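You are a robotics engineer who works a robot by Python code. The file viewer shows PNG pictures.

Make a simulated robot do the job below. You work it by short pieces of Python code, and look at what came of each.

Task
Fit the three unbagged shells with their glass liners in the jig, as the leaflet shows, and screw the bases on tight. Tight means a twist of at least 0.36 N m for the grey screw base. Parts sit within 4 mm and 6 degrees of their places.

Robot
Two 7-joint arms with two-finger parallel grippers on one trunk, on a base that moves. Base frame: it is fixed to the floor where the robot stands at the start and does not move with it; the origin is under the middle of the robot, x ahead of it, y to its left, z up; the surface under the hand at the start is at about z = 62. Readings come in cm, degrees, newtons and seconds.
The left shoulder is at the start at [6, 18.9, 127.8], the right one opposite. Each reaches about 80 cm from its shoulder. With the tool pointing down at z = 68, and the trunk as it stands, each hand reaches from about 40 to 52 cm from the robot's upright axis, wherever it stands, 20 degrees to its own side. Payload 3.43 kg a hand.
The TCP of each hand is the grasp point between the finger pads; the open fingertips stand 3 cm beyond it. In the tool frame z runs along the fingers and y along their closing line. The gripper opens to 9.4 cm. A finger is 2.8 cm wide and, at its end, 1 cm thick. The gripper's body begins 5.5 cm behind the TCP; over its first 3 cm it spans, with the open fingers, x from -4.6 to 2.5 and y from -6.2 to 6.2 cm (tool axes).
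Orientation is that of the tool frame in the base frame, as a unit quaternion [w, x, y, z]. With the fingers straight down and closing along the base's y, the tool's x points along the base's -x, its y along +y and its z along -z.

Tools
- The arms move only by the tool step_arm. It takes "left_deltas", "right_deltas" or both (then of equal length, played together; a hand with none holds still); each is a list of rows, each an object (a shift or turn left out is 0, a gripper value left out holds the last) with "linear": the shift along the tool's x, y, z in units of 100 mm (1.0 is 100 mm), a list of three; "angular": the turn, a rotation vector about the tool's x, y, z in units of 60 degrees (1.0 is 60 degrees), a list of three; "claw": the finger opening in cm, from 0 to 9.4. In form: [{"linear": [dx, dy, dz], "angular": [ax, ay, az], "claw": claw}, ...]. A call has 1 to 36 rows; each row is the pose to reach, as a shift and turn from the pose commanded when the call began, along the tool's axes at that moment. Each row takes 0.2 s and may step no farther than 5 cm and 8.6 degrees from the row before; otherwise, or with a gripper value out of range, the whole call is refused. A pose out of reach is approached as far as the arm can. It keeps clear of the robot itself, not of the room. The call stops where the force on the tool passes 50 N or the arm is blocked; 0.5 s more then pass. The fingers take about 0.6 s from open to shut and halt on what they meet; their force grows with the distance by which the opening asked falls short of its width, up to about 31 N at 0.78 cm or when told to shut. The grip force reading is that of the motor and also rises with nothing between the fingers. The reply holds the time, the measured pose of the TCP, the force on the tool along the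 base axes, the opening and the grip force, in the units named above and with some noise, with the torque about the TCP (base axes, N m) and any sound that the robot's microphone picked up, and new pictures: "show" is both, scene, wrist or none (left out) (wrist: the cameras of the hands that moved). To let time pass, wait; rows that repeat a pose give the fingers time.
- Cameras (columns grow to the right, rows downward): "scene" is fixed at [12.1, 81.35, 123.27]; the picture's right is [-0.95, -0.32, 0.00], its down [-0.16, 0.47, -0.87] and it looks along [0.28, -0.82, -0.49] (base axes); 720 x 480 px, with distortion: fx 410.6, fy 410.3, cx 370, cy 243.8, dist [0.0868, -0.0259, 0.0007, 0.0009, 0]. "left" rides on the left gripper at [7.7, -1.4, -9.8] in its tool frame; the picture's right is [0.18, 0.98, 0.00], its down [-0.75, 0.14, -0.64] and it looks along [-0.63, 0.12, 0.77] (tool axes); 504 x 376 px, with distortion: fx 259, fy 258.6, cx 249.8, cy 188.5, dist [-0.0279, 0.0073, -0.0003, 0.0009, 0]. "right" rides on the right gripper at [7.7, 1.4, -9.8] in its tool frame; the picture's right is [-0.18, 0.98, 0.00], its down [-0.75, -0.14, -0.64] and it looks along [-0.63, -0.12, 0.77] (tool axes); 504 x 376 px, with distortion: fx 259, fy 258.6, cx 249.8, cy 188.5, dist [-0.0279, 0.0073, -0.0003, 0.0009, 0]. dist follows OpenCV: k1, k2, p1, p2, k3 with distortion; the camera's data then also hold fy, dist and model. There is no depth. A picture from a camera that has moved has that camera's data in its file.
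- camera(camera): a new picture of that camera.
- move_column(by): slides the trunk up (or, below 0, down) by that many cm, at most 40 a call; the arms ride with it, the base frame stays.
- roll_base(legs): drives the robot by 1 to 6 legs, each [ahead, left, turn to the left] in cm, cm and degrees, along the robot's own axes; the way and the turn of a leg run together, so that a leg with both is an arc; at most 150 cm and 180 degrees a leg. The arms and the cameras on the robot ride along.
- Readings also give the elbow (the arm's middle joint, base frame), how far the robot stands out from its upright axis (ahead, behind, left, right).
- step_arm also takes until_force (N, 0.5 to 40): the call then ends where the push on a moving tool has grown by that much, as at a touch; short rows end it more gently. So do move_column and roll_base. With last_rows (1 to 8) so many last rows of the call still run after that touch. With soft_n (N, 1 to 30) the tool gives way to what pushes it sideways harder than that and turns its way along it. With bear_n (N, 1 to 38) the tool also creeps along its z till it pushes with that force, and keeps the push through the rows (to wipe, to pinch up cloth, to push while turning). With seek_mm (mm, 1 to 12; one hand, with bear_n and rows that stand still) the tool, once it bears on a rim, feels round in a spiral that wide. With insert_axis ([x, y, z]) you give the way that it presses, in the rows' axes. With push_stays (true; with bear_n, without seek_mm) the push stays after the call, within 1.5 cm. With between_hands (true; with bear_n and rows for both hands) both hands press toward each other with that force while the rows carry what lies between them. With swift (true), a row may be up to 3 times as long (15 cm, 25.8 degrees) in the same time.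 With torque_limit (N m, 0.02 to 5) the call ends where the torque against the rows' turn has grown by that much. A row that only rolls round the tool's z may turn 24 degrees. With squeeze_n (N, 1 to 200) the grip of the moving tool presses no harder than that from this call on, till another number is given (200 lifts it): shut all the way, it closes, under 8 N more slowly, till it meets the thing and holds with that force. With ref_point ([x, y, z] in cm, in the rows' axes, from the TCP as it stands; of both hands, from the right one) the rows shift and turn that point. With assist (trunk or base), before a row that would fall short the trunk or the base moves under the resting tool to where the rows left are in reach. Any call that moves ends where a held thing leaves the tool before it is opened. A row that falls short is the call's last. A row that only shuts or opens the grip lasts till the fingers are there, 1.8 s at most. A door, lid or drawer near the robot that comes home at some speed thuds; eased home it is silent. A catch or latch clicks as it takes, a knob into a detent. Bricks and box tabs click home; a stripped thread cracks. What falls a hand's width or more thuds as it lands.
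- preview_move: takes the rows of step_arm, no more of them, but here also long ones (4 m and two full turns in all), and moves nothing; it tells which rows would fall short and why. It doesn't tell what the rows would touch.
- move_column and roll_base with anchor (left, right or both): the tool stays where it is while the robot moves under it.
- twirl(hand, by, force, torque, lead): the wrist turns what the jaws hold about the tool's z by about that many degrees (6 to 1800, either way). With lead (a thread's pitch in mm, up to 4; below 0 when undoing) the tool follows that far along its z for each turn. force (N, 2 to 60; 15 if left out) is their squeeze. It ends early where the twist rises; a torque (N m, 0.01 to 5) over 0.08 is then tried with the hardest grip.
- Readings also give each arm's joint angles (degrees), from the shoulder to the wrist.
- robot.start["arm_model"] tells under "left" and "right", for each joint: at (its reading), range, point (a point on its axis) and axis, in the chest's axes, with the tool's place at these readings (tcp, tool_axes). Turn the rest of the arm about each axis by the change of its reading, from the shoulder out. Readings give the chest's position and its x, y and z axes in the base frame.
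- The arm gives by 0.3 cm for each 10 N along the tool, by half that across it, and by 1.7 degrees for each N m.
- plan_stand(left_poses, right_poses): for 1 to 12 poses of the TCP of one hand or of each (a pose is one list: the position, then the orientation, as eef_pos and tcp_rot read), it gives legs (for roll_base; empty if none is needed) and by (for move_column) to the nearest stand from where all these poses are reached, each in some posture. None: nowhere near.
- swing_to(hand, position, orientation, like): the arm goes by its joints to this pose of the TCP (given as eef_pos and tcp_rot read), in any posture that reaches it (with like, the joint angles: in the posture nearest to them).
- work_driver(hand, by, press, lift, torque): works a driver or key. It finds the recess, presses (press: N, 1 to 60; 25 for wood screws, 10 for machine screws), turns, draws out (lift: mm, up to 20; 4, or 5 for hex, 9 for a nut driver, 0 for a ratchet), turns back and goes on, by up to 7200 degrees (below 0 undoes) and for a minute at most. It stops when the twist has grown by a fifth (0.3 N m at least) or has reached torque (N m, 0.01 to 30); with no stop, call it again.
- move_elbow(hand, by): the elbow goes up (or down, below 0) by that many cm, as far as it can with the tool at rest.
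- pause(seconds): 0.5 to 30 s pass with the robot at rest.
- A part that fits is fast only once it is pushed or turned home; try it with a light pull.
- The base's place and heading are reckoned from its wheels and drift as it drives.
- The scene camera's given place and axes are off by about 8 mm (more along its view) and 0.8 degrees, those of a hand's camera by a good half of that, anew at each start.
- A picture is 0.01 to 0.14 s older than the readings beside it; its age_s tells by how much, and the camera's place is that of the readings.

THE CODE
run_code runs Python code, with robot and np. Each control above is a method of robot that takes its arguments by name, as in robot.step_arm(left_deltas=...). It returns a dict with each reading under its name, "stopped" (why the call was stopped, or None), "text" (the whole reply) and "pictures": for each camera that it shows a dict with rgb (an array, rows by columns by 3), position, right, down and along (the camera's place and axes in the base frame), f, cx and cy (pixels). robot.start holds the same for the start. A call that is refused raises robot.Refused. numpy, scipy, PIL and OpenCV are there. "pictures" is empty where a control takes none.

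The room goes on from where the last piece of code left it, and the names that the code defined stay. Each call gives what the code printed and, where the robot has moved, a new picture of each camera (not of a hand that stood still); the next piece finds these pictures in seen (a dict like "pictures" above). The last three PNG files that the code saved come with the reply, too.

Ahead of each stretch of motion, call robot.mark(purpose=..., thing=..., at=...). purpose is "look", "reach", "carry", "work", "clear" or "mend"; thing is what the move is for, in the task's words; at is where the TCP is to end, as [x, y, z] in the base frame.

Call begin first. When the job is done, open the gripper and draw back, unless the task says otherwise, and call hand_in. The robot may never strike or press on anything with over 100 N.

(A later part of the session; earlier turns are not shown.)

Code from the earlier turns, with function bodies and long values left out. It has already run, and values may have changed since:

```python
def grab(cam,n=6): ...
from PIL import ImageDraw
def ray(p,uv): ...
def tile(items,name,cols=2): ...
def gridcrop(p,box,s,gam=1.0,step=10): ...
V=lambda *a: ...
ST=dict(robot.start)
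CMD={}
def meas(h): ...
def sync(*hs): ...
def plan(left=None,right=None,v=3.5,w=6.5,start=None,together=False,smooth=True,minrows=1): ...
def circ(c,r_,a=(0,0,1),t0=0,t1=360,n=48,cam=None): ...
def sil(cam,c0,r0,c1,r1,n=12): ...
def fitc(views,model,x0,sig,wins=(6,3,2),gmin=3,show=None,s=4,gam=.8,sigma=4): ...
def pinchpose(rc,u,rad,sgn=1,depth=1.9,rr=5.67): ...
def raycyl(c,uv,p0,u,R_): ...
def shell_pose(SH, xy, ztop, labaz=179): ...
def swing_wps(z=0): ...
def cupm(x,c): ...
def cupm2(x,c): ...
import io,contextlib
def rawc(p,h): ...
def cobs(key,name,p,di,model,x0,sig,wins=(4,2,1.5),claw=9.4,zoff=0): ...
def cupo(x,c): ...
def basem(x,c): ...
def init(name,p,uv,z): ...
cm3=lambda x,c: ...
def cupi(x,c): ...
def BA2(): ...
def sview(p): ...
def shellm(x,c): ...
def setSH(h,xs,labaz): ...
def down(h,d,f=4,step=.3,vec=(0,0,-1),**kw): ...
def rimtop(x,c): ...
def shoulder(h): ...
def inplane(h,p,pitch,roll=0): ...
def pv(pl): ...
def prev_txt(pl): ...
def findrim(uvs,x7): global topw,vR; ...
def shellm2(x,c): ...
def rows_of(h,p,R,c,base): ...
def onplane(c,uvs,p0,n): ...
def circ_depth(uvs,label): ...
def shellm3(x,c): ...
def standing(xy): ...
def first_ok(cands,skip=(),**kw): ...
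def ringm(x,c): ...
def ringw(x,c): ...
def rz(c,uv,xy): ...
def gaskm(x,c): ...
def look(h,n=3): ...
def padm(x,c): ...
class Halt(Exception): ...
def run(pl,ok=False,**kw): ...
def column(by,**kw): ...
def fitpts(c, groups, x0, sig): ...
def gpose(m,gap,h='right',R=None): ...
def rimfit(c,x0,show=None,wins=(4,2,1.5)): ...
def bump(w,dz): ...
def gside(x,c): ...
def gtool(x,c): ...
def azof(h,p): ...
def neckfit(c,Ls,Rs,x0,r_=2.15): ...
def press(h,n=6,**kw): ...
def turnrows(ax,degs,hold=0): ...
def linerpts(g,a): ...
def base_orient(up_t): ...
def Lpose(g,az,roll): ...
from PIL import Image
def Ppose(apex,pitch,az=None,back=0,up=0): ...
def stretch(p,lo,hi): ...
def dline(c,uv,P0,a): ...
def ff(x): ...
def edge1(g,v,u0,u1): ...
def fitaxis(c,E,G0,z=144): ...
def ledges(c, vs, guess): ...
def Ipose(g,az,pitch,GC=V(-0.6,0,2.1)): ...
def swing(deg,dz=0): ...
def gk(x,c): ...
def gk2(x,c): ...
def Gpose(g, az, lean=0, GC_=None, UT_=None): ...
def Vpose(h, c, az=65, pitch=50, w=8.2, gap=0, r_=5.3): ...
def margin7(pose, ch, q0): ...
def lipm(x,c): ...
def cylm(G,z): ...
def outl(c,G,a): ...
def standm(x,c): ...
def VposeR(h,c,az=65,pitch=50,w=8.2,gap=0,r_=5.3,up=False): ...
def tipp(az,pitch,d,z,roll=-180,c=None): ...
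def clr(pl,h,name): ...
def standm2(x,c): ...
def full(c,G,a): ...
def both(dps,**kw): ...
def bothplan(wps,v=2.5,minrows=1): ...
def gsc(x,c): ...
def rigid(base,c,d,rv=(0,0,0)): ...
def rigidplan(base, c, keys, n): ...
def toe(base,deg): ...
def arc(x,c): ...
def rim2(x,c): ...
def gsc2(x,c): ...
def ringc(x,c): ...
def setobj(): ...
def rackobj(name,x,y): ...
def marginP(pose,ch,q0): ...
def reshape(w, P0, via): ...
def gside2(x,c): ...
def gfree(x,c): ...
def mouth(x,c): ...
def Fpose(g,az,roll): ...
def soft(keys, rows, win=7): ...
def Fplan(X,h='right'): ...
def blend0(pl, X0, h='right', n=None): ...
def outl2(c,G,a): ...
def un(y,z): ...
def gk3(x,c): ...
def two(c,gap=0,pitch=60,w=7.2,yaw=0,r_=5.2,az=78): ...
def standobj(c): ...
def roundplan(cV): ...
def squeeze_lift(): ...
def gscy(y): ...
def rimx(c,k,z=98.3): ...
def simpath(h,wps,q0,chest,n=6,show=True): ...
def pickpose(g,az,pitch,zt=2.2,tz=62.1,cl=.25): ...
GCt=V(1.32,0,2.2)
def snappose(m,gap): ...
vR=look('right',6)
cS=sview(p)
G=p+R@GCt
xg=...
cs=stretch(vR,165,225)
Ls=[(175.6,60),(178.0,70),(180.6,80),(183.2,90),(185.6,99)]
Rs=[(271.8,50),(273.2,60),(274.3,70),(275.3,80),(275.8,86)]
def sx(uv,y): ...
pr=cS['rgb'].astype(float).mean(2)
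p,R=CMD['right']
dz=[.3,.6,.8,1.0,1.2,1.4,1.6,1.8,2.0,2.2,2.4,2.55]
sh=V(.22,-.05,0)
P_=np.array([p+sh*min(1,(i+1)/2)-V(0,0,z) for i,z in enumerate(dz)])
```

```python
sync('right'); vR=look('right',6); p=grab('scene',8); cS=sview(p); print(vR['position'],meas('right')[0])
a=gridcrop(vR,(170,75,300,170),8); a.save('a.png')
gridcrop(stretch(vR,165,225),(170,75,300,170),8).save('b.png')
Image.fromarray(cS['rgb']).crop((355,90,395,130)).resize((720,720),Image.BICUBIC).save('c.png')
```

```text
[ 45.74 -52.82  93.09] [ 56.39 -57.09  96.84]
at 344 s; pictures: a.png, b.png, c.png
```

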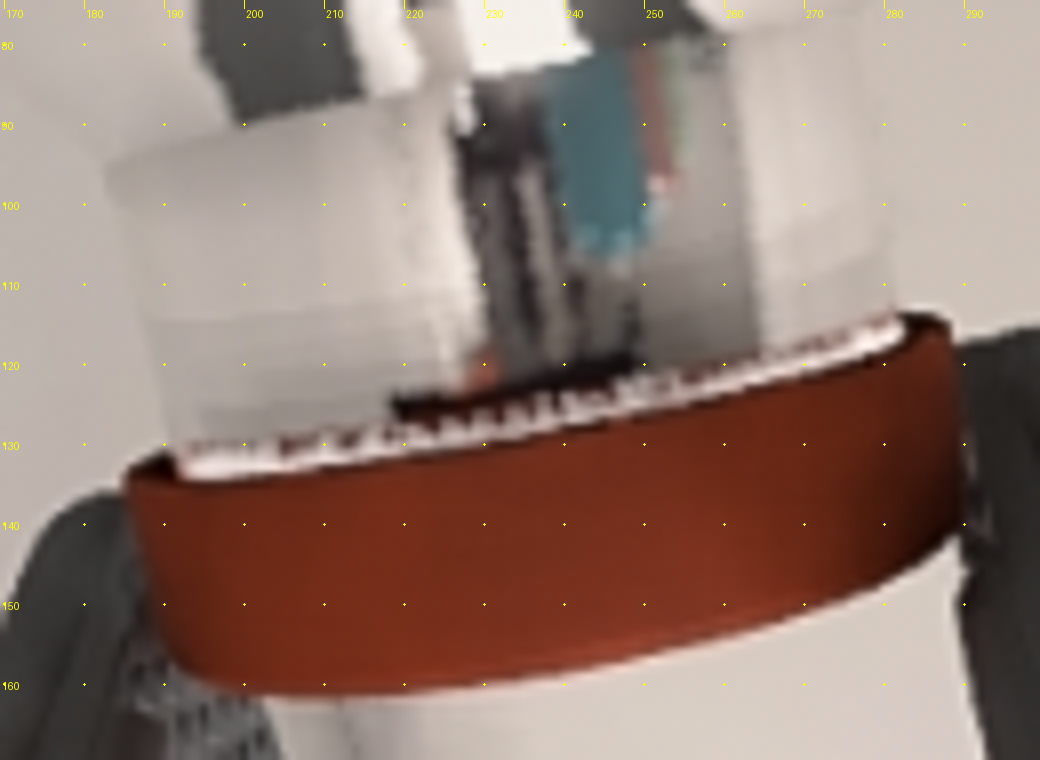

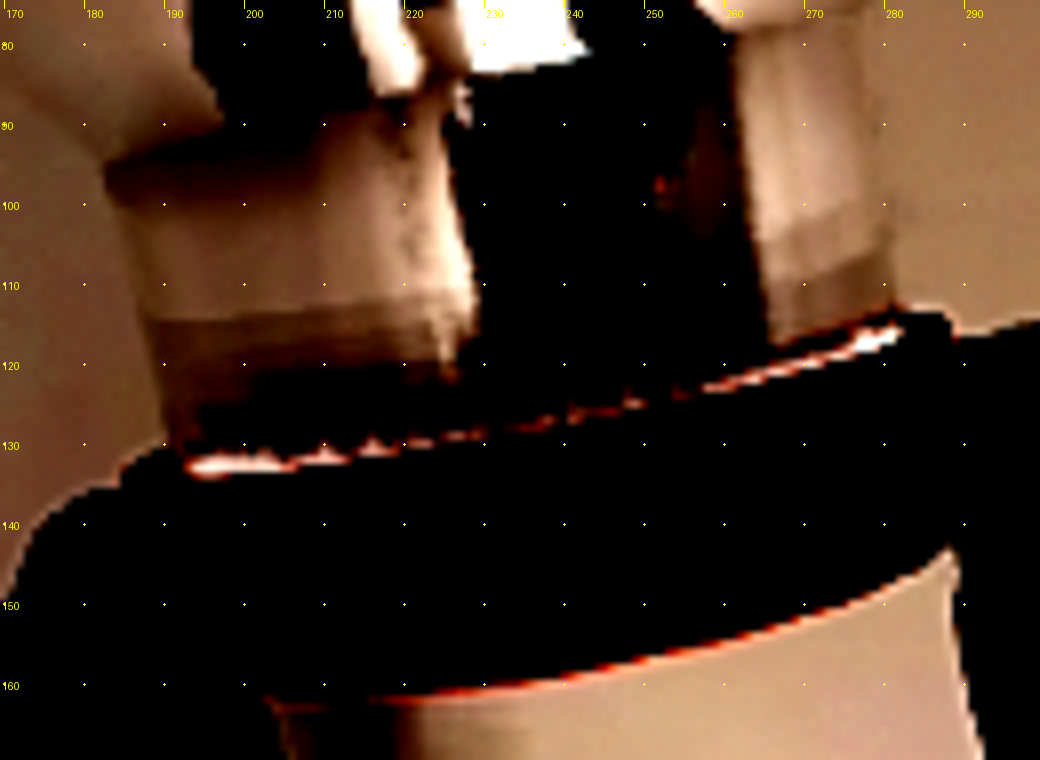

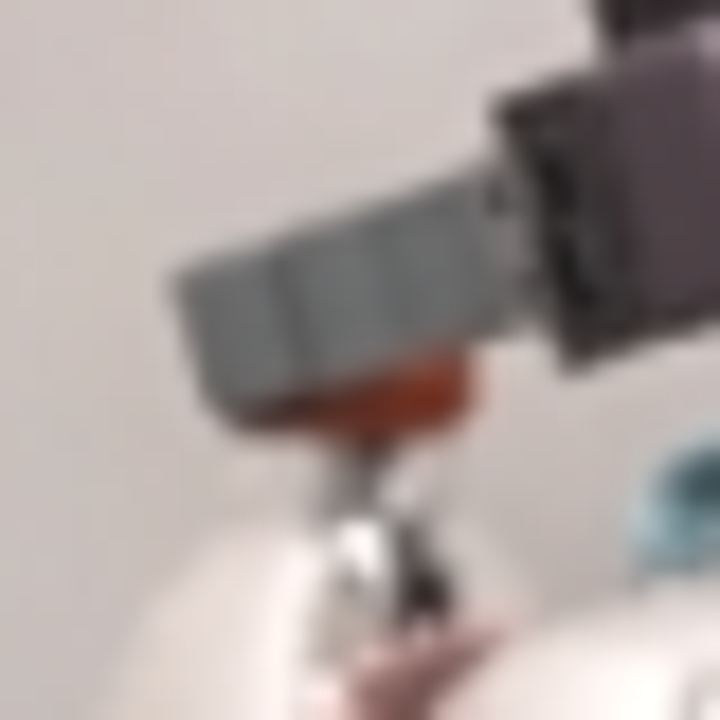

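```python
Ls=[(182.3,96),(186.5,113),(189.0,124),(190.2,129)]; Rs=[(278.0,80),(279.3,92),(280.5,104),(281.5,112)]
print('neck',neckfit(vR,Ls,Rs,np.array([57.6,-57.2]),2.15))
print('gasket',neckfit(vR,[(184.7,134),(187.6,147)],[(288.5,116),(289.8,129)],xg[:2],2.5))
p,R=meas('right'); G=p+R@GCt
xg=fitc([vR],lambda x,c:[circ(x[:3]+V(0,0,.6),2.5,cam=c,t0=-70,t1=70,n=24),circ(x[:3]-V(0,0,.6),2.5,cam=c,t0=-70,t1=70,n=24)],G,np.array([.3,.3,.3]),wins=(3,2,1.5),show='b.png'); print('G nominal',G)
```

```text
neck (array([ 57.43, -57.26]), array([-0.01, -0.01,  0.01,  0.01,  0.02,  0.01, -0.01, -0.02]))
gasket (array([ 57.71, -57.4 ]), array([-0.01,  0.01,  0.01, -0.01]))
fit [ 57.71 -57.37  94.85] n 30 med 0.03 px
G nominal [ 57.98 -57.48  94.86]
at 344 s; pictures: b.png
```

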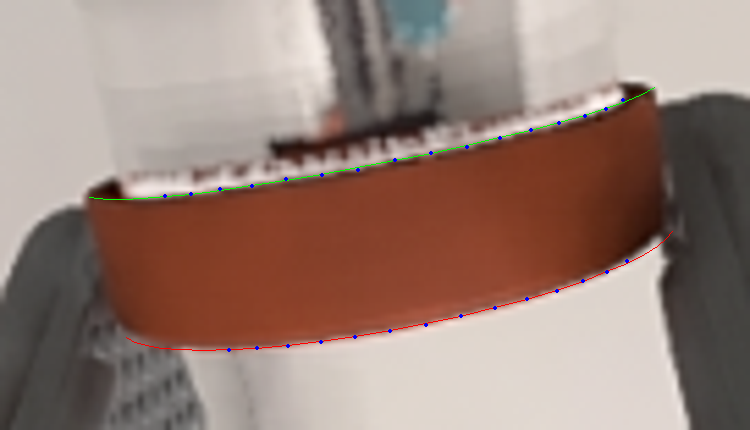

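```python
p,R=CMD['right']; sh=V(-.18,.08,0)
dz=[-.1,0,.15,.3,.45,.6,.75,.9,1.05,1.15]
P_=np.array([p+sh*min(1,(i+1)/2)-V(0,0,z) for i,z in enumerate(dz)])
r=run({'right':(P_,np.array([R]*len(dz)),np.full(len(dz),0.))},until_force=6)
print(p-meas('right')[0])
```

```text
t 346.3 stopped stopped in row 7 (right hand): the force on the tool changed by as much as was asked; the commanded pose now lies on the row's line, as far along as the tool got
  left [ 17.91  -9.49 113.47] dcmd [ 0.11 -0.21  0.11] 0.3deg F [0.1, -0.2, -0.1] T [0.03, 0.01, 0.03] w 7.17 0.1 q [6, 10, -6, 121, 47, 54, -103]
  right [ 56.19 -56.98  96.79] dcmd [-0.02  0.03  1.1 ] 0.3deg F [0.4, -0.6, 1.7] T [-0.04, -0.07, 0.0] w 4.97 31.8 q [14, 83, -10, 46, -1, -10, 1]
  > right joints allow a turn about the tool's z of: [170.0, -170.0]
  > stops so far: 1
  > stopped in row 7 (right hand): the force on the tool changed by as much as was asked; the commanded pose now lies on the row's line, as far along as the tool got
[ 0.2  -0.11  0.05]
at 346 s; pictures: scene
```

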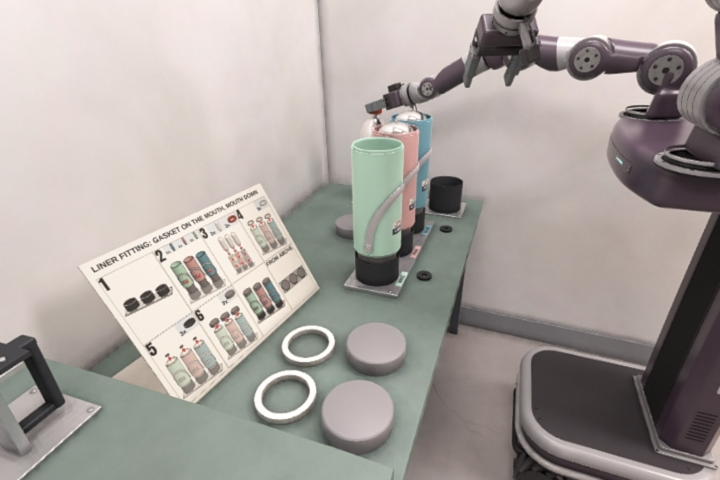

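```python
def avg(h='right',n=30):
    Fs=[];Ts=[];Ps=[];Qs=[]
    for i in range(n):
        r=robot.camera(camera=h); Fs.append(r[h+'_wrist_force']); Ts.append(r[h+'_torque']); Ps.append(r[h+'_eef_pos'])
    return np.mean(Fs,0),np.mean(Ts,0),np.mean(Ps,0),np.std(Fs,0),r['clock']
try: print(avg())
except Exception as e: print(repr(e)); print(robot.camera(camera='right').keys())
sync('right'); vR=look('right',6)
gridcrop(vR,(170,75,300,170),8).save('a.png'); gridcrop(stretch(vR,165,225),(170,75,300,170),8).save('b.png')
```

```text
KeyError('right_wrist_force')
dict_keys(['stopped', 'text', 'taken', 'pictures'])
at 346 s; pictures: a.png, b.png
```

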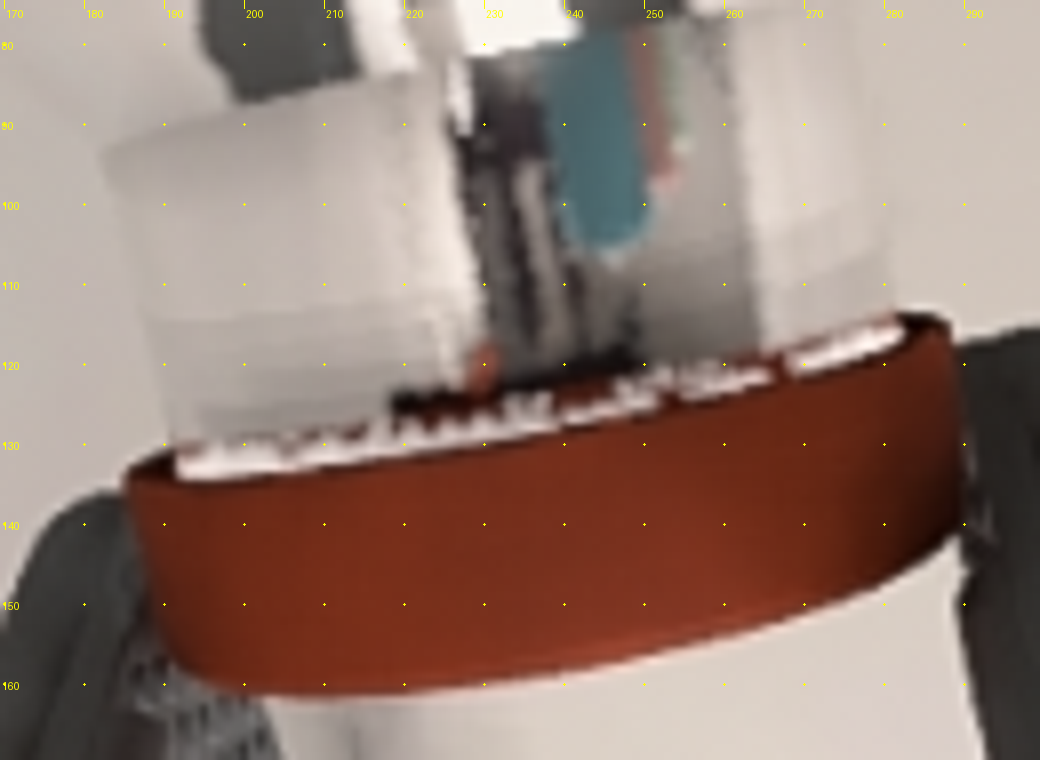

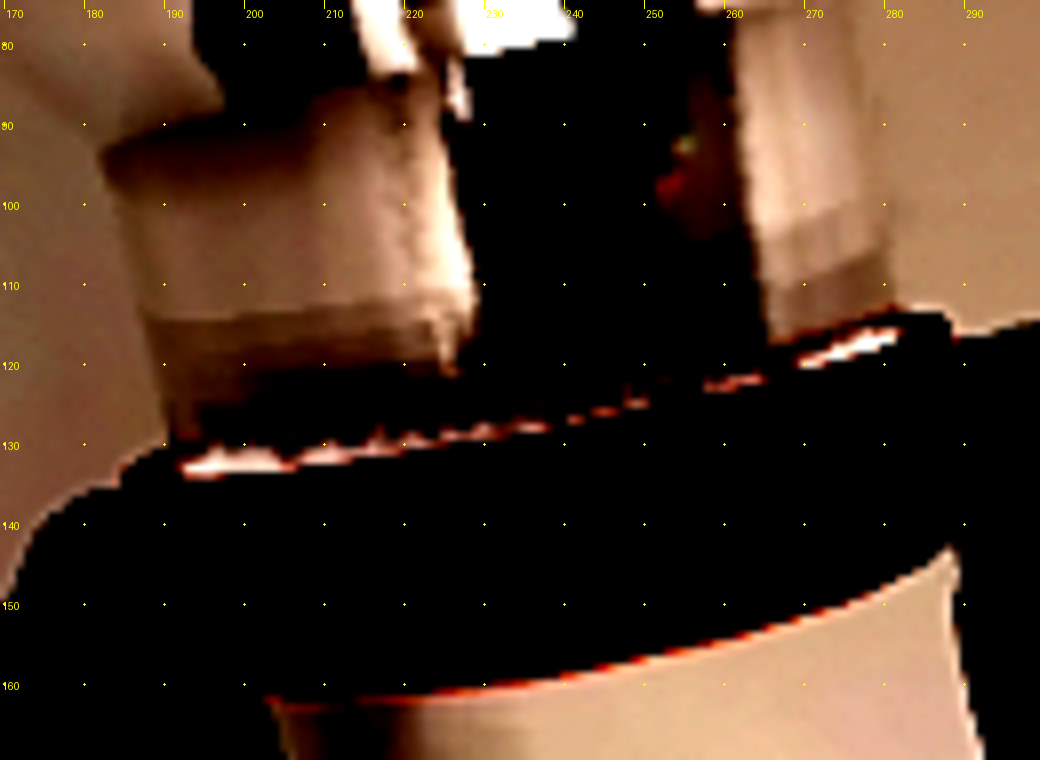

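```python
c_=[(k,v) for k,v in list(globals().items()) if isinstance(v,dict) and 'rgb' in v and np.shape(v['rgb'])[1]==504]
ims=[]
for k,v in c_:
    im=Image.fromarray(v['rgb']).resize((168,125)); ImageDraw.Draw(im).text((2,2),k,fill='yellow'); ims.append(im)
print(len(ims)); tile(ims,'a.png',9)
```

```text
68
at 346 s; pictures: a.png
```

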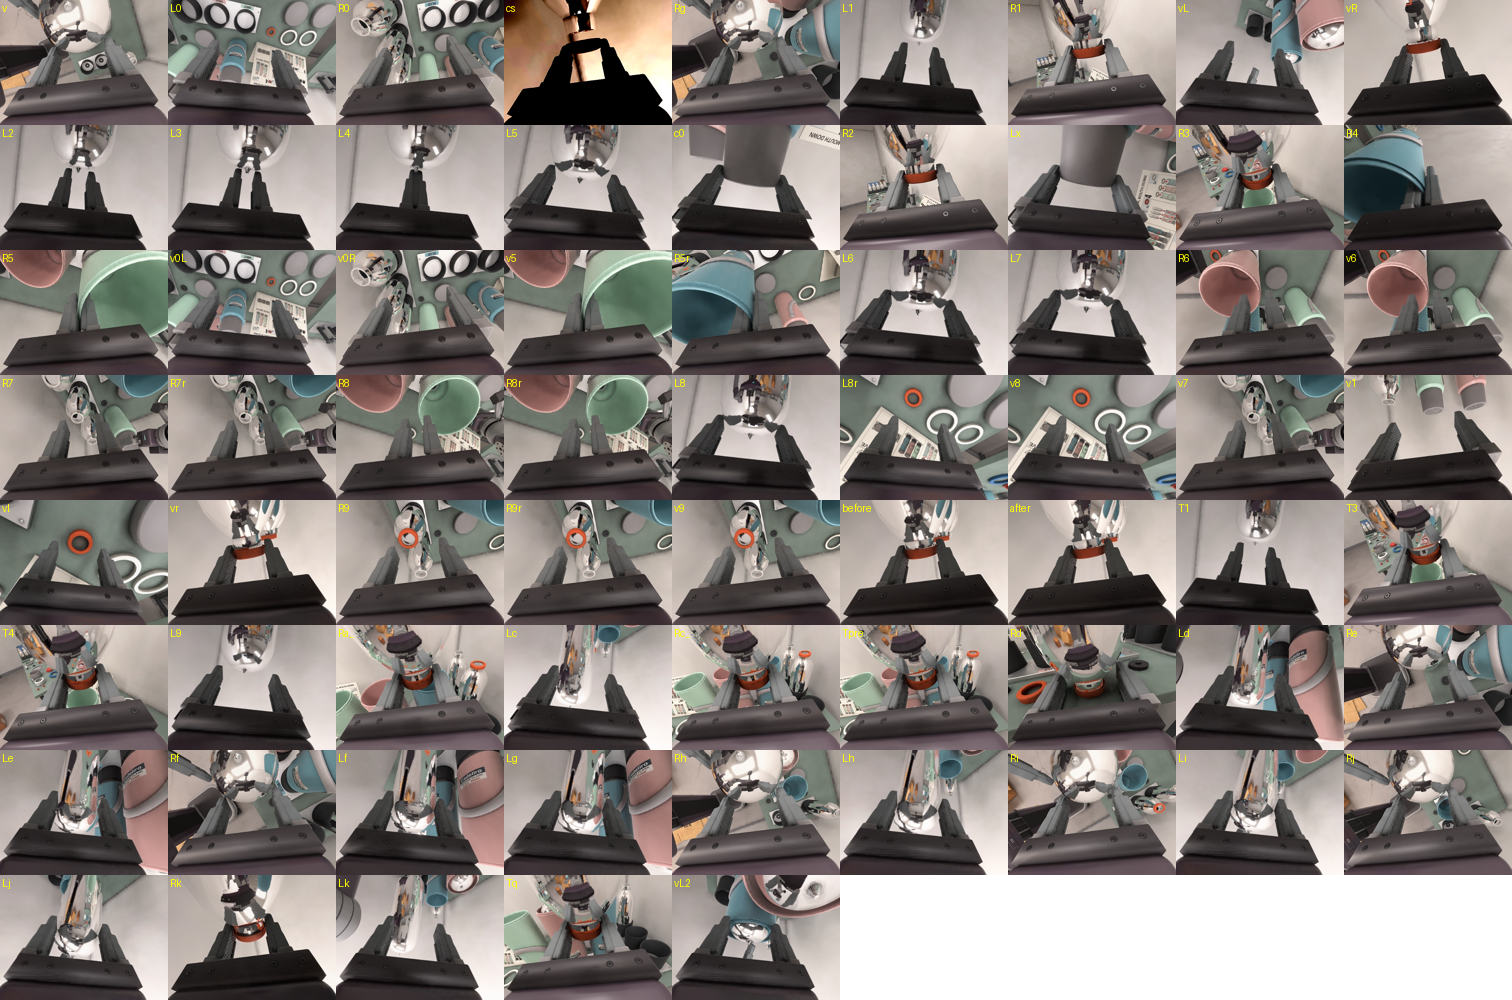

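```python
ims=[gridcrop(globals()[k],(170,65,310,175),5.5) for k in('before','after','vr','R1')]
tile(ims,'a.png',2)
for k in('before','after','vr','R1','vR'): print(k,globals()[k]['position'],globals()[k]['along'])
```

```text
before [ 7.34  1.59 -9.46] [-0.63 -0.11  0.77]
after [ 7.34  1.59 -9.46] [-0.63 -0.11  0.77]
vr [ 18.57 -50.6   91.98] [ 0.84 -0.43  0.34]
R1 [ 30.12 -26.52 114.56] [ 0.51  0.82 -0.25]
vR [ 45.54 -52.67  93.07] [ 0.88 -0.34  0.34]
at 346 s; pictures: a.png
```

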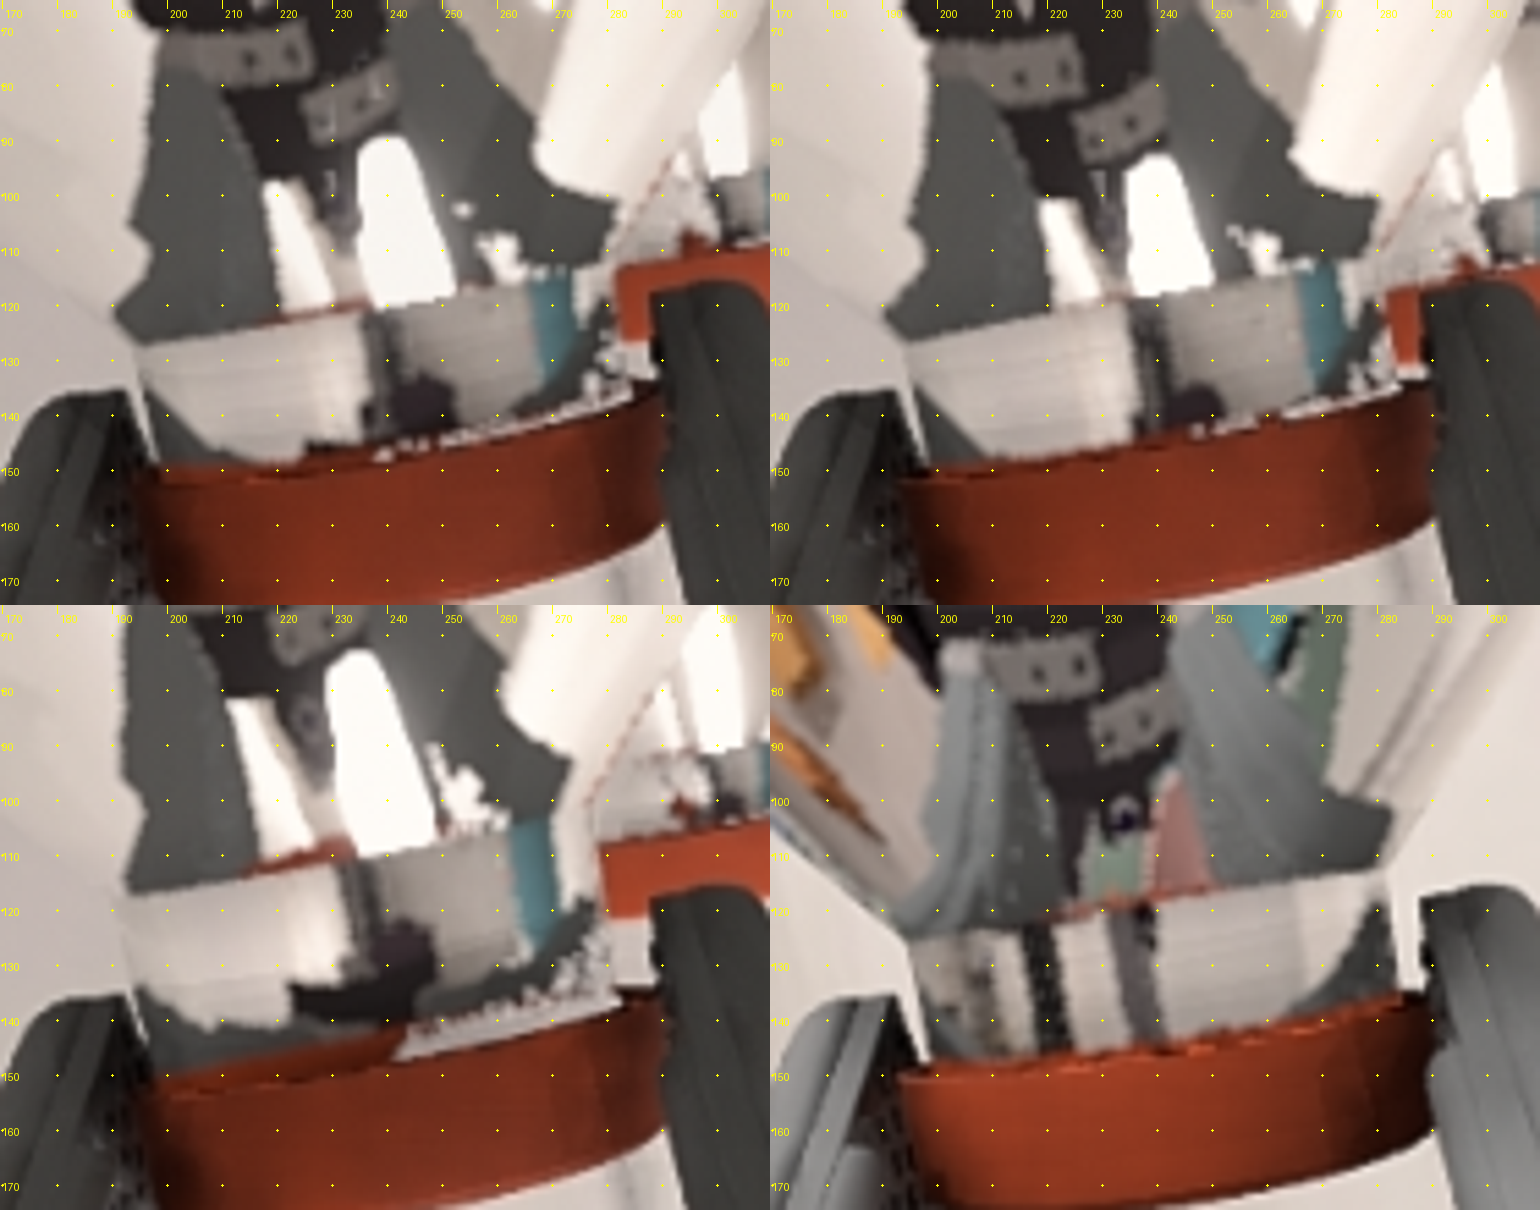

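```python
p,R=CMD['right']
P_=np.array([p-V(0,0,z) for z in(.1,.2,.25,.25,.25,.25)])
r=run({'right':(P_,np.array([R]*6),np.full(6,0.))},ok=True)
def cpt(h='right'):
    F=np.array(ST.get(h+'_mean force',ST[h+'_wrist_force'])); T=np.array(ST[h+'_torque']); return F,T
F,T=cpt(); rz_=-.026; rx=(rz_*F[0]-T[1])/F[2]; ry=(T[0]+rz_*F[1])/F[2]; print(F,T,'contact rel. gasket centre',(V(rx,ry,0)*100-(R@GCt)*V(1,1,0)).round(2))
```

```text
t 347.5 stopped None
  left [ 17.9   -9.5  113.48] dcmd [ 0.1  -0.22  0.12] 0.3deg F [0.5, -0.3, -0.1] T [0.0, -0.01, 0.03] w 7.17 0.1 q [6, 9, -6, 121, 47, 54, -103]
  right [ 56.   -56.9   96.53] dcmd [-0.19  0.08 -0.01] 0.2deg F [1.3, -0.3, -0.6] T [0.02, 0.01, 0.0] w 4.97 30.6 q [14, 84, -10, 47, -1, -10, 1]
  > left_mean force: [0.03, -0.36, -0.23]
  > right_mean force: [0.17, 0.17, 0.12]
  > right joints allow a turn about the tool's z of: [170.0, -170.0]
  > stops so far: 1
[0.17 0.17 0.12] [0.02 0.01 0.  ] contact rel. gasket centre [-13.6   13.37   0.  ]
at 348 s; pictures: scene, right
```

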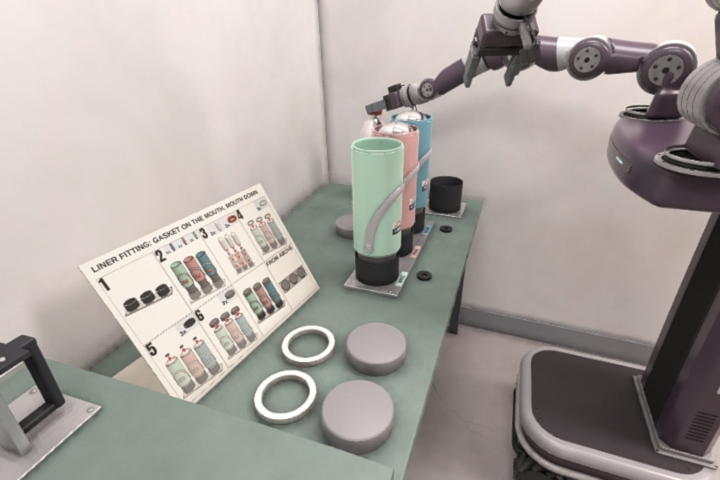

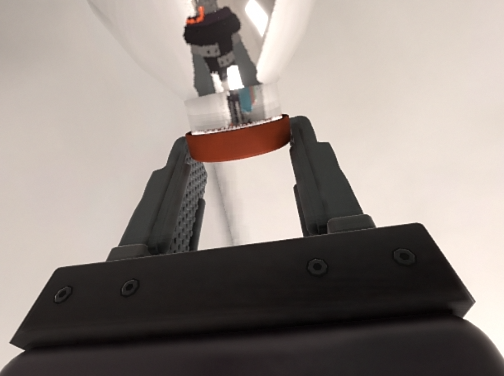

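```python
p,R=CMD['right']
P_=np.array([p-V(0,0,z) for z in(.12,.25,.35,.35,.35,.35)])
r=run({'right':(P_,np.array([R]*6),np.full(6,0.))},ok=True)
F,T=cpt(); rx=(rz_*F[0]-T[1])/F[2]; ry=(T[0]+rz_*F[1])/F[2]; print(F,T,'contact rel. gasket centre',(V(rx,ry,0)*100-(R@GCt)*V(1,1,0)).round(2))
vR=look('right',4); gridcrop(vR,(170,75,300,170),8).save('a.png')
```

```text
t 348.8 stopped None
  left [ 17.92  -9.49 113.47] dcmd [ 0.12 -0.21  0.11] 0.3deg F [-0.8, 0.2, 0.1] T [0.0, 0.0, 0.0] w 7.17 0.0 q [6, 9, -6, 121, 47, 54, -103]
  right [ 56.02 -56.99  96.25] dcmd [ 0.02 -0.09  0.07] 0.2deg F [1.0, 0.1, 0.4] T [-0.04, 0.0, 0.01] w 4.97 31.0 q [14, 84, -10, 46, -1, -10, 1]
  > left_mean force: [0.11, 0.32, 0.02]
  > right_mean force: [0.34, -0.13, 0.3]
  > right joints allow a turn about the tool's z of: [170.0, -170.0]
  > stops so far: 1
[ 0.34 -0.13  0.3 ] [-0.04  0.    0.01] contact rel. gasket centre [ -4.53 -11.83   0.  ]
at 349 s; pictures: scene, right, a.png
```

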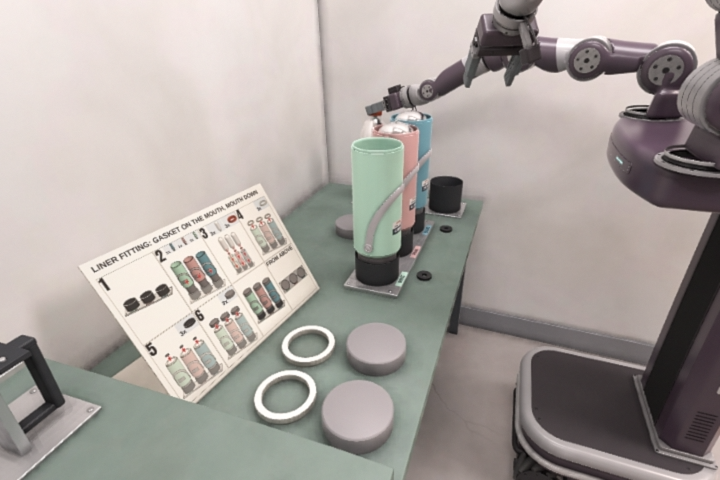

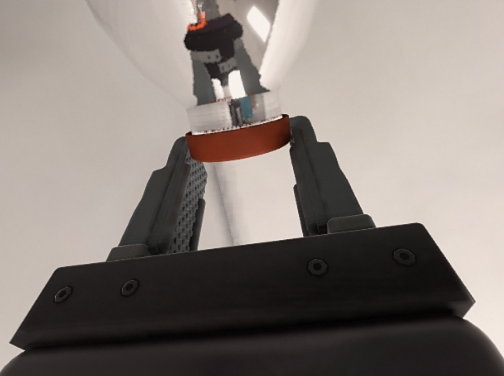

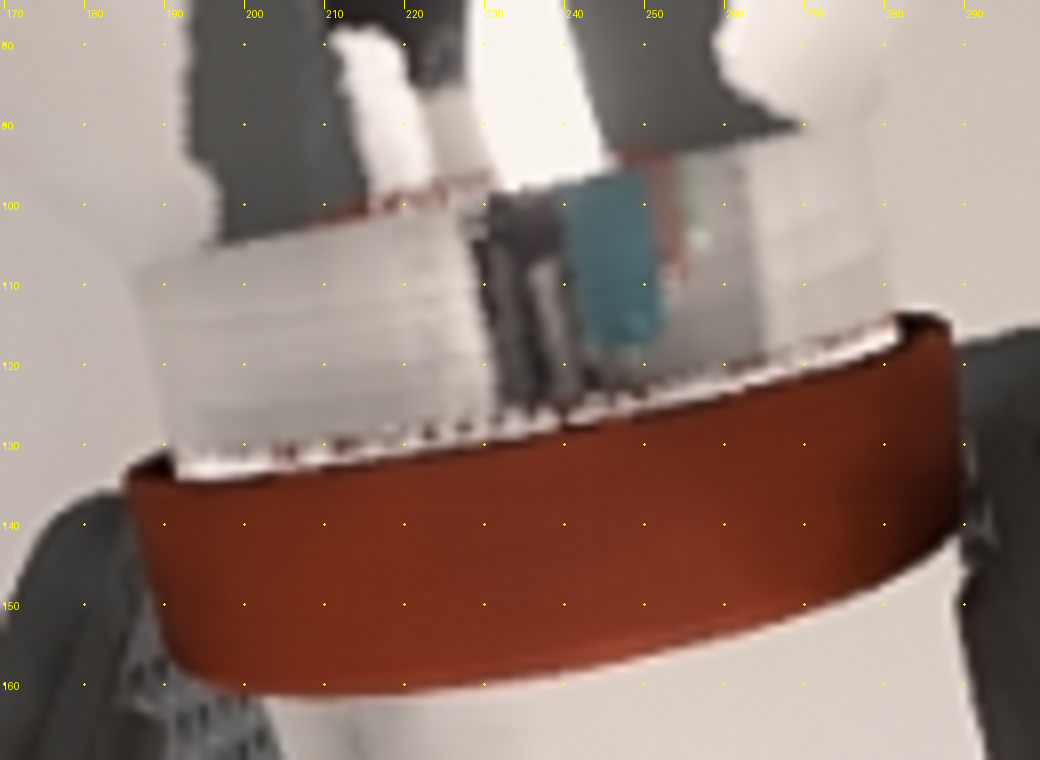

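```python
p,R=CMD['right']
P_=np.array([p-V(0,0,z) for z in(.12,.24,.32,.32,.32)])
r=run({'right':(P_,np.array([R]*5),np.full(5,0.))},ok=True)
F,T=cpt(); rx=(rz_*F[0]-T[1])/F[2]; ry=(T[0]+rz_*F[1])/F[2]; print(F,T,'contact rel. gasket centre',(V(rx,ry,0)*100-(R@GCt)*V(1,1,0)).round(2))
vR=look('right',4); gridcrop(vR,(170,75,300,170),8).save('a.png')
```

```text
t 349.9 stopped None
  left [ 17.88  -9.47 113.47] dcmd [ 0.08 -0.19  0.11] 0.3deg F [0.1, -0.2, 0.1] T [0.03, 0.02, 0.01] w 7.17 0.0 q [6, 10, -6, 121, 47, 54, -103]
  right [ 55.99 -56.97  96.23] dcmd [-0.03  0.02  0.3 ] 0.6deg F [0.2, -0.5, 5.8] T [-0.21, 0.08, -0.02] w 4.97 30.2 q [14, 84, -10, 46, 0, -11, 0]
  > left_mean force: [0.61, 0.08, 0.04]
  > right_mean force: [-0.07, -0.7, 5.18]
  > right joints allow a turn about the tool's z of: [170.0, -170.0]
  > heard: snap
  > stops so far: 1
[-0.07 -0.7   5.18] [-0.21  0.08 -0.02] contact rel. gasket centre [-3.09 -3.32  0.  ]
at 350 s; pictures: scene, a.png
```

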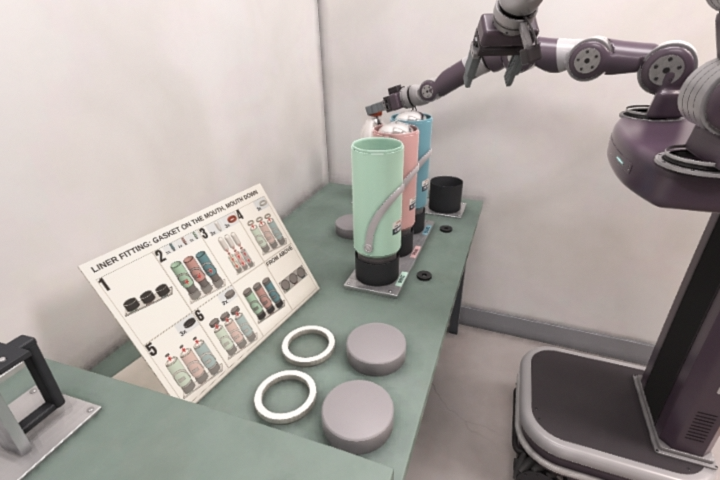

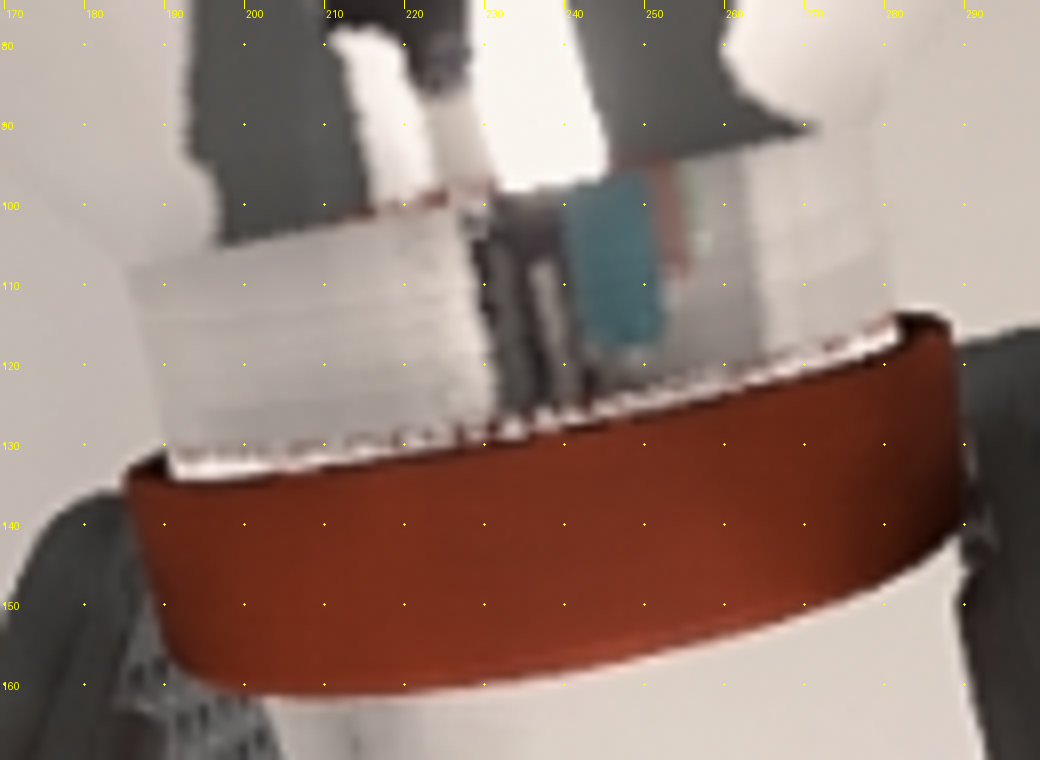

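```python
p,R=meas('right'); G=p+R@GCt
gk=neckfit(vR,[(184.7,134),(187.6,147)],[(288.5,116),(289.8,129)],G[:2],2.52)[0]
xg=fitc([vR],lambda x,c:[circ(V(gk[0],gk[1],x[0]+.6),2.52,cam=c,t0=-70,t1=70,n=24),circ(V(gk[0],gk[1],x[0]-.6),2.52,cam=c,t0=-70,t1=70,n=24)],G[2:],np.array([.3]),wins=(3,2,1.5))
G=V(gk[0],gk[1],xg[0]); print(G)
UT=V(1,0,0); GC=V(-.25,0,2.05)
tg=Fpose(G,-14,0); robot.mark(purpose='reach',thing='third glass liner, by its gasket',at=tg[0].round(1).tolist())
p,R=CMD['right']
pl=plan(right=[(p+V(0,0,.05),R,6.2),(tg[0],tg[1],6.4)],v=1.2,w=5,minrows=7); 
pl['right'][2][:2]=6.2; pl['right'][0][0]=p; pl['right'][1][0]=R
print(pl['right'][0].round(2),pl['right'][2]); t=prev_txt(pl); print(t); assert 'every row' in t
run(pl)
vR=look('right',4)
xg=fitc([vR],gside2,G,np.array([.5,.5,.5]),wins=(4,2,1.5),show='a.png'); p,R=meas('right'); print('in tool',R.T@(xg-p))
```

```text
fit [94.25] n 30 med 0.10 px
[ 57.41 -57.32  94.25]
[[ 55.99 -56.97  96.23]
 [ 55.99 -56.97  96.28]
 [ 55.97 -56.96  96.2 ]
 [ 55.87 -56.94  95.8 ]
 [ 55.7  -56.9   95.14]
 [ 55.5  -56.85  94.33]
 [ 55.42 -56.83  94.  ]] [6.2  6.2  6.23 6.29 6.34 6.38 6.4 ]
every row is in reach
t 352.6 stopped None
  left [ 17.92  -9.5  113.47] dcmd [ 0.12 -0.22  0.11] 0.3deg F [-0.5, -0.6, 0.7] T [0.0, 0.0, 0.03] w 7.17 0.1 q [6, 9, -6, 121, 47, 54, -103]
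  right [ 55.45 -56.54  93.52] dcmd [ 0.03  0.29 -0.48] 0.5deg F [-0.5, 0.8, 0.1] T [-0.02, 0.01, 0.0] w 6.37 0.0 q [13, 93, -7, 42, 1, -38, 0]
  > right joints allow a turn about the tool's z of: [170.0, -170.0]
  > stops so far: 1
fit [ 56.6  -57.03  93.48] n 18 med 0.26 px
in tool [ 0.03 -0.2   1.23]
at 353 s; pictures: scene, right, a.png
```

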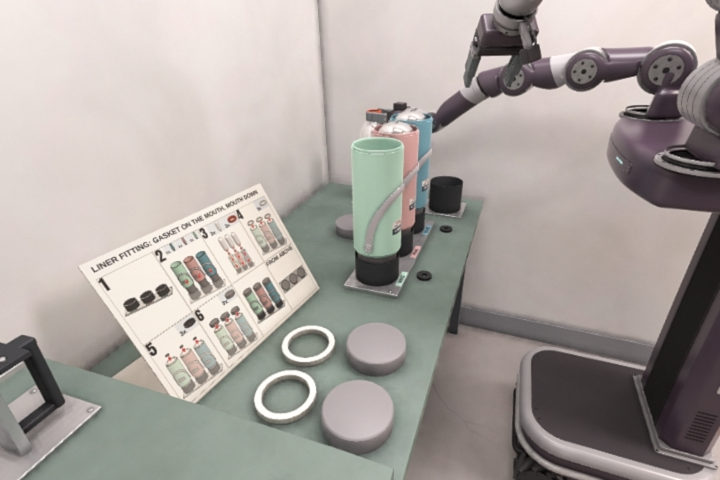

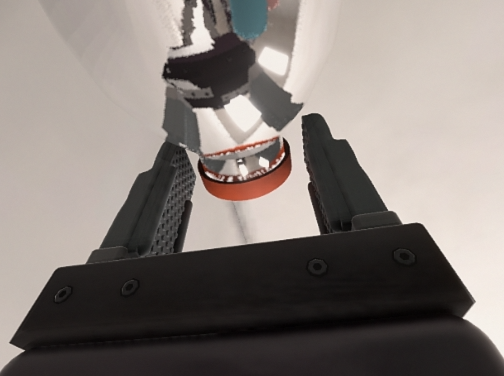

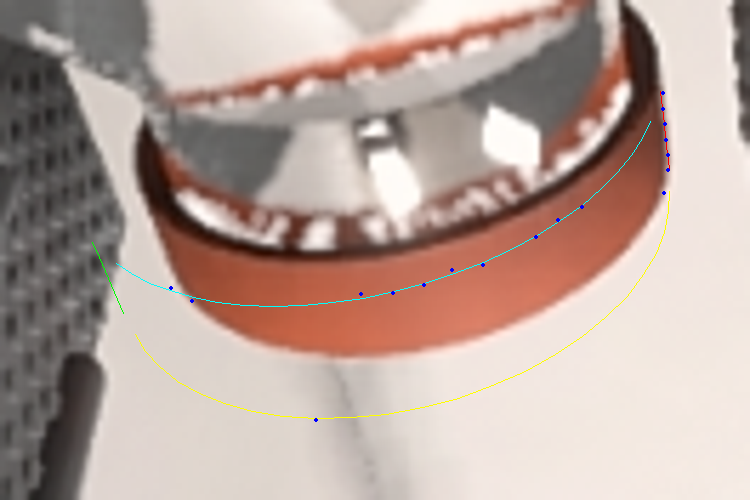

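```python
def redout(c,box):
    a=c['rgb'].astype(float); m=((a[...,0]-a[...,1])>35); M_=np.zeros_like(m); M_[box[1]:box[3],box[0]:box[2]]=True; return m&M_
best=[]
for dz_ in(-.3,0,.3):
  for dr in(-.5,0,.5):
    for dl in(-.3,0,.3):
        x0=G+V(dr,dl,dz_)
        with contextlib.redirect_stdout(io.StringIO()) as o_: x=fitc([vR],gside2,x0,np.array([.8,.8,.8]),wins=(4,2,1.5))
        s_=o_.getvalue().split(); best.append((int(s_[s_.index('n')+1]),x))
best.sort(key=lambda b:-b[0]); print([(n,x.round(2)) for n,x in best[:4]])
xg=fitc([vR],gside2,best[0][1],np.array([.8,.8,.8]),wins=(2,1.5),show='a.png'); p,R=meas('right'); print('in tool',R.T@(xg-p))
```

```text
[(52, array([ 57.78, -57.21,  93.91])), (51, array([ 57.78, -57.21,  93.91])), (51, array([ 57.78, -57.21,  93.92])), (48, array([ 58.31, -57.55,  94.44]))]
fit [ 57.78 -57.21  93.91] n 52 med 0.19 px
in tool [-0.4  -0.09  2.42]
at 353 s; pictures: a.png
```

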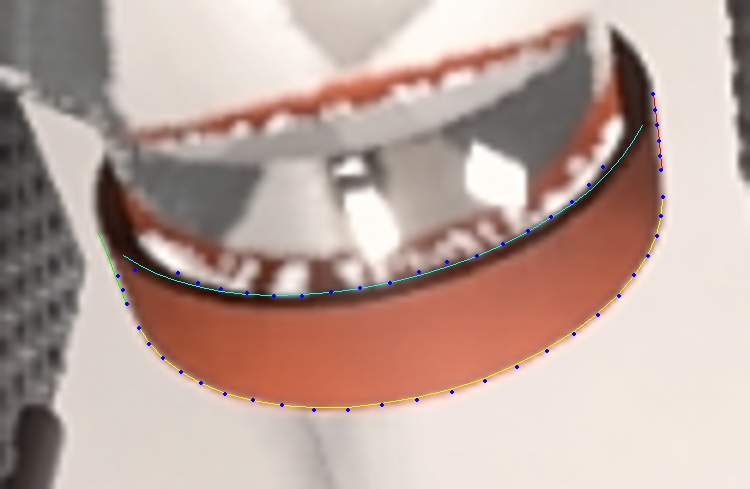

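```python
p,R=CMD['right']; d=R@V(-.15,-.09,.37)
P_=np.array([p+d*.5,p+d,p+d,p+d]); r=run({'right':(P_,np.array([R]*4),np.array([6.0,5.6,5.6,0.]))})
vR=look('right',4); p,R=meas('right')
xg=fitc([vR],gside2,p+R@GC,np.array([.5,.5,.5]),wins=(3,2,1.5),show='a.png'); print('in tool',R.T@(xg-p), 'tool x',R[:,0])
```

```text
t 355.2 stopped None
  left [ 17.95  -9.51 113.46] dcmd [ 0.15 -0.23  0.1 ] 0.2deg F [-1.1, -0.3, -0.4] T [0.02, 0.03, -0.02] w 7.17 0.0 q [6, 9, -6, 121, 47, 54, -103]
  right [ 55.98 -56.97  93.82] dcmd [ 0.19 -0.25  0.15] 0.3deg F [0.4, -0.3, 0.1] T [0.1, -0.02, 0.04] w 4.96 30.8 q [14, 94, -8, 39, 0, -35, 0]
  > left_mean force: [0.08, 0.08, 0.09]
  > right_mean force: [0.41, 0.06, 0.12]
  > right joints allow a turn about the tool's z of: [170.0, -170.0]
  > heard: pop
  > stops so far: 1
fit [ 57.81 -57.41  94.04] n 30 med 0.13 px
in tool [-0.24  0.02  1.88] tool x [-0.01  0.01 -1.  ]
at 355 s; pictures: scene, right, a.png
```

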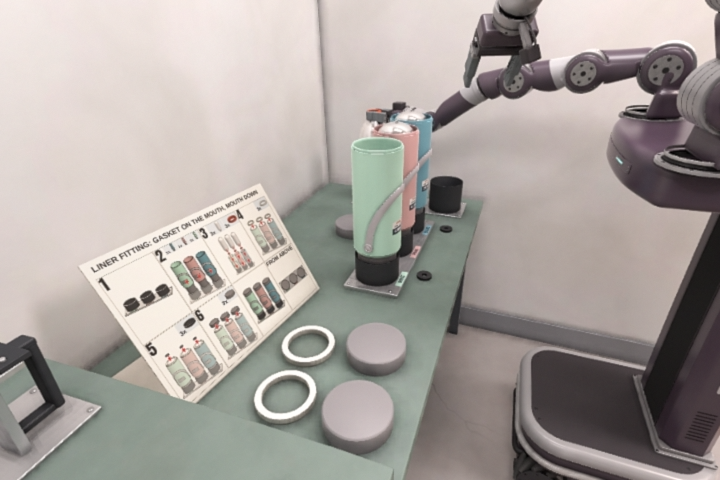

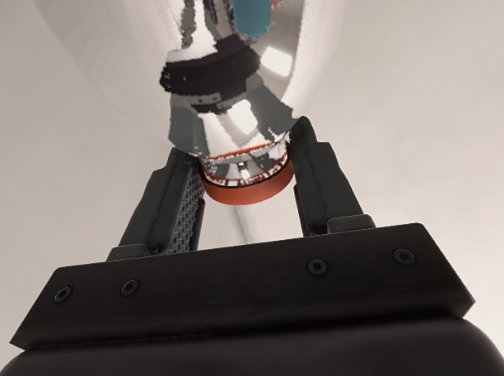

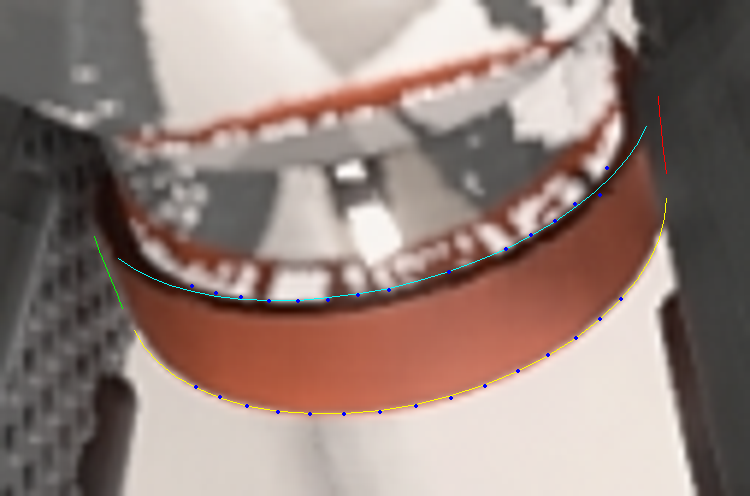

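```python
robot.mark(purpose='mend',thing='third red gasket back onto the mouth',at=[56.0,-57.0,93.6])
sync('right'); p,R=CMD['right']
P_=np.array([p-V(0,0,z) for z in(.12,.24,.34,.34,.34)])
r=run({'right':(P_,np.array([R]*5),np.full(5,0.))},ok=True)
```

```text
t 356.4 stopped None
  left [ 17.9   -9.48 113.47] dcmd [ 0.1  -0.2   0.11] 0.3deg F [0.3, -0.6, 0.4] T [0.0, -0.01, 0.0] w 7.17 0.0 q [6, 10, -6, 121, 47, 54, -103]
  right [ 55.73 -56.95  93.72] dcmd [-0.25  0.02  0.24] 0.3deg F [0.9, 0.7, 3.2] T [0.02, -0.07, 0.0] w 4.96 31.4 q [14, 94, -8, 39, 0, -36, 0]
  > left_mean force: [-0.01, -0.06, -0.22]
  > right_mean force: [0.34, 0.57, 2.65]
  > right joints allow a turn about the tool's z of: [170.0, -170.0]
  > stops so far: 1
at 356 s; pictures: scene, right
```

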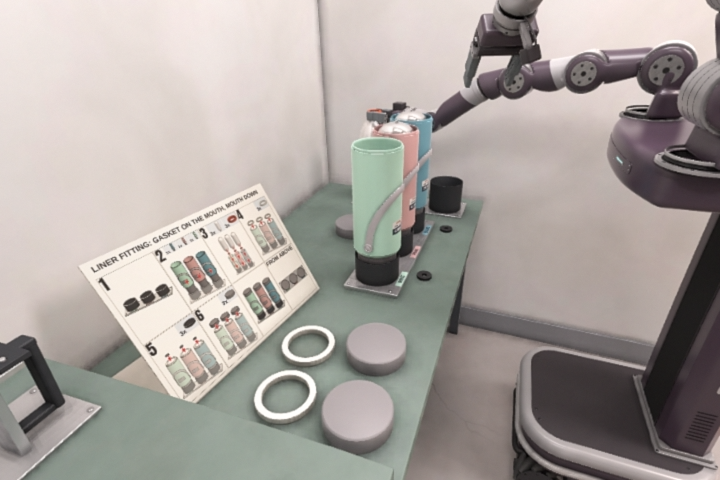

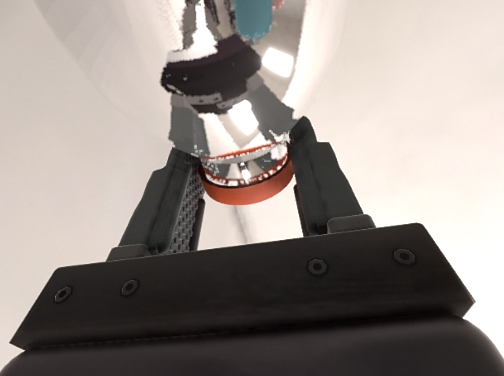

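```python
p,R=CMD['right']
P_=np.array([p-V(0,0,z) for z in(.13,.25,.25,.25)])
r=run({'right':(P_,np.array([R]*4),np.full(4,0.))},ok=True)
vR=look('right',4); gridcrop(vR,(170,110,320,215),7).save('a.png')
```

```text
t 357.3 stopped None
  left [ 17.8   -9.33 113.46] dcmd [ 0.   -0.05  0.1 ] 0.3deg F [-0.3, 0.0, -0.6] T [0.0, -0.01, -0.01] w 7.17 0.1 q [6, 10, -6, 121, 47, 54, -103]
  right [ 55.77 -56.93  93.71] dcmd [0.04 0.02 0.24] 0.3deg F [-0.5, -0.6, 7.5] T [-0.01, -0.01, -0.02] w 4.96 30.6 q [14, 95, -8, 38, 0, -35, 0]
  > left_mean force: [-0.08, 0.24, 0.02]
  > right_mean force: [-0.62, -0.03, 7.21]
  > right joints allow a turn about the tool's z of: [170.0, -170.0]
  > stops so far: 1
at 357 s; pictures: scene, right, a.png
```

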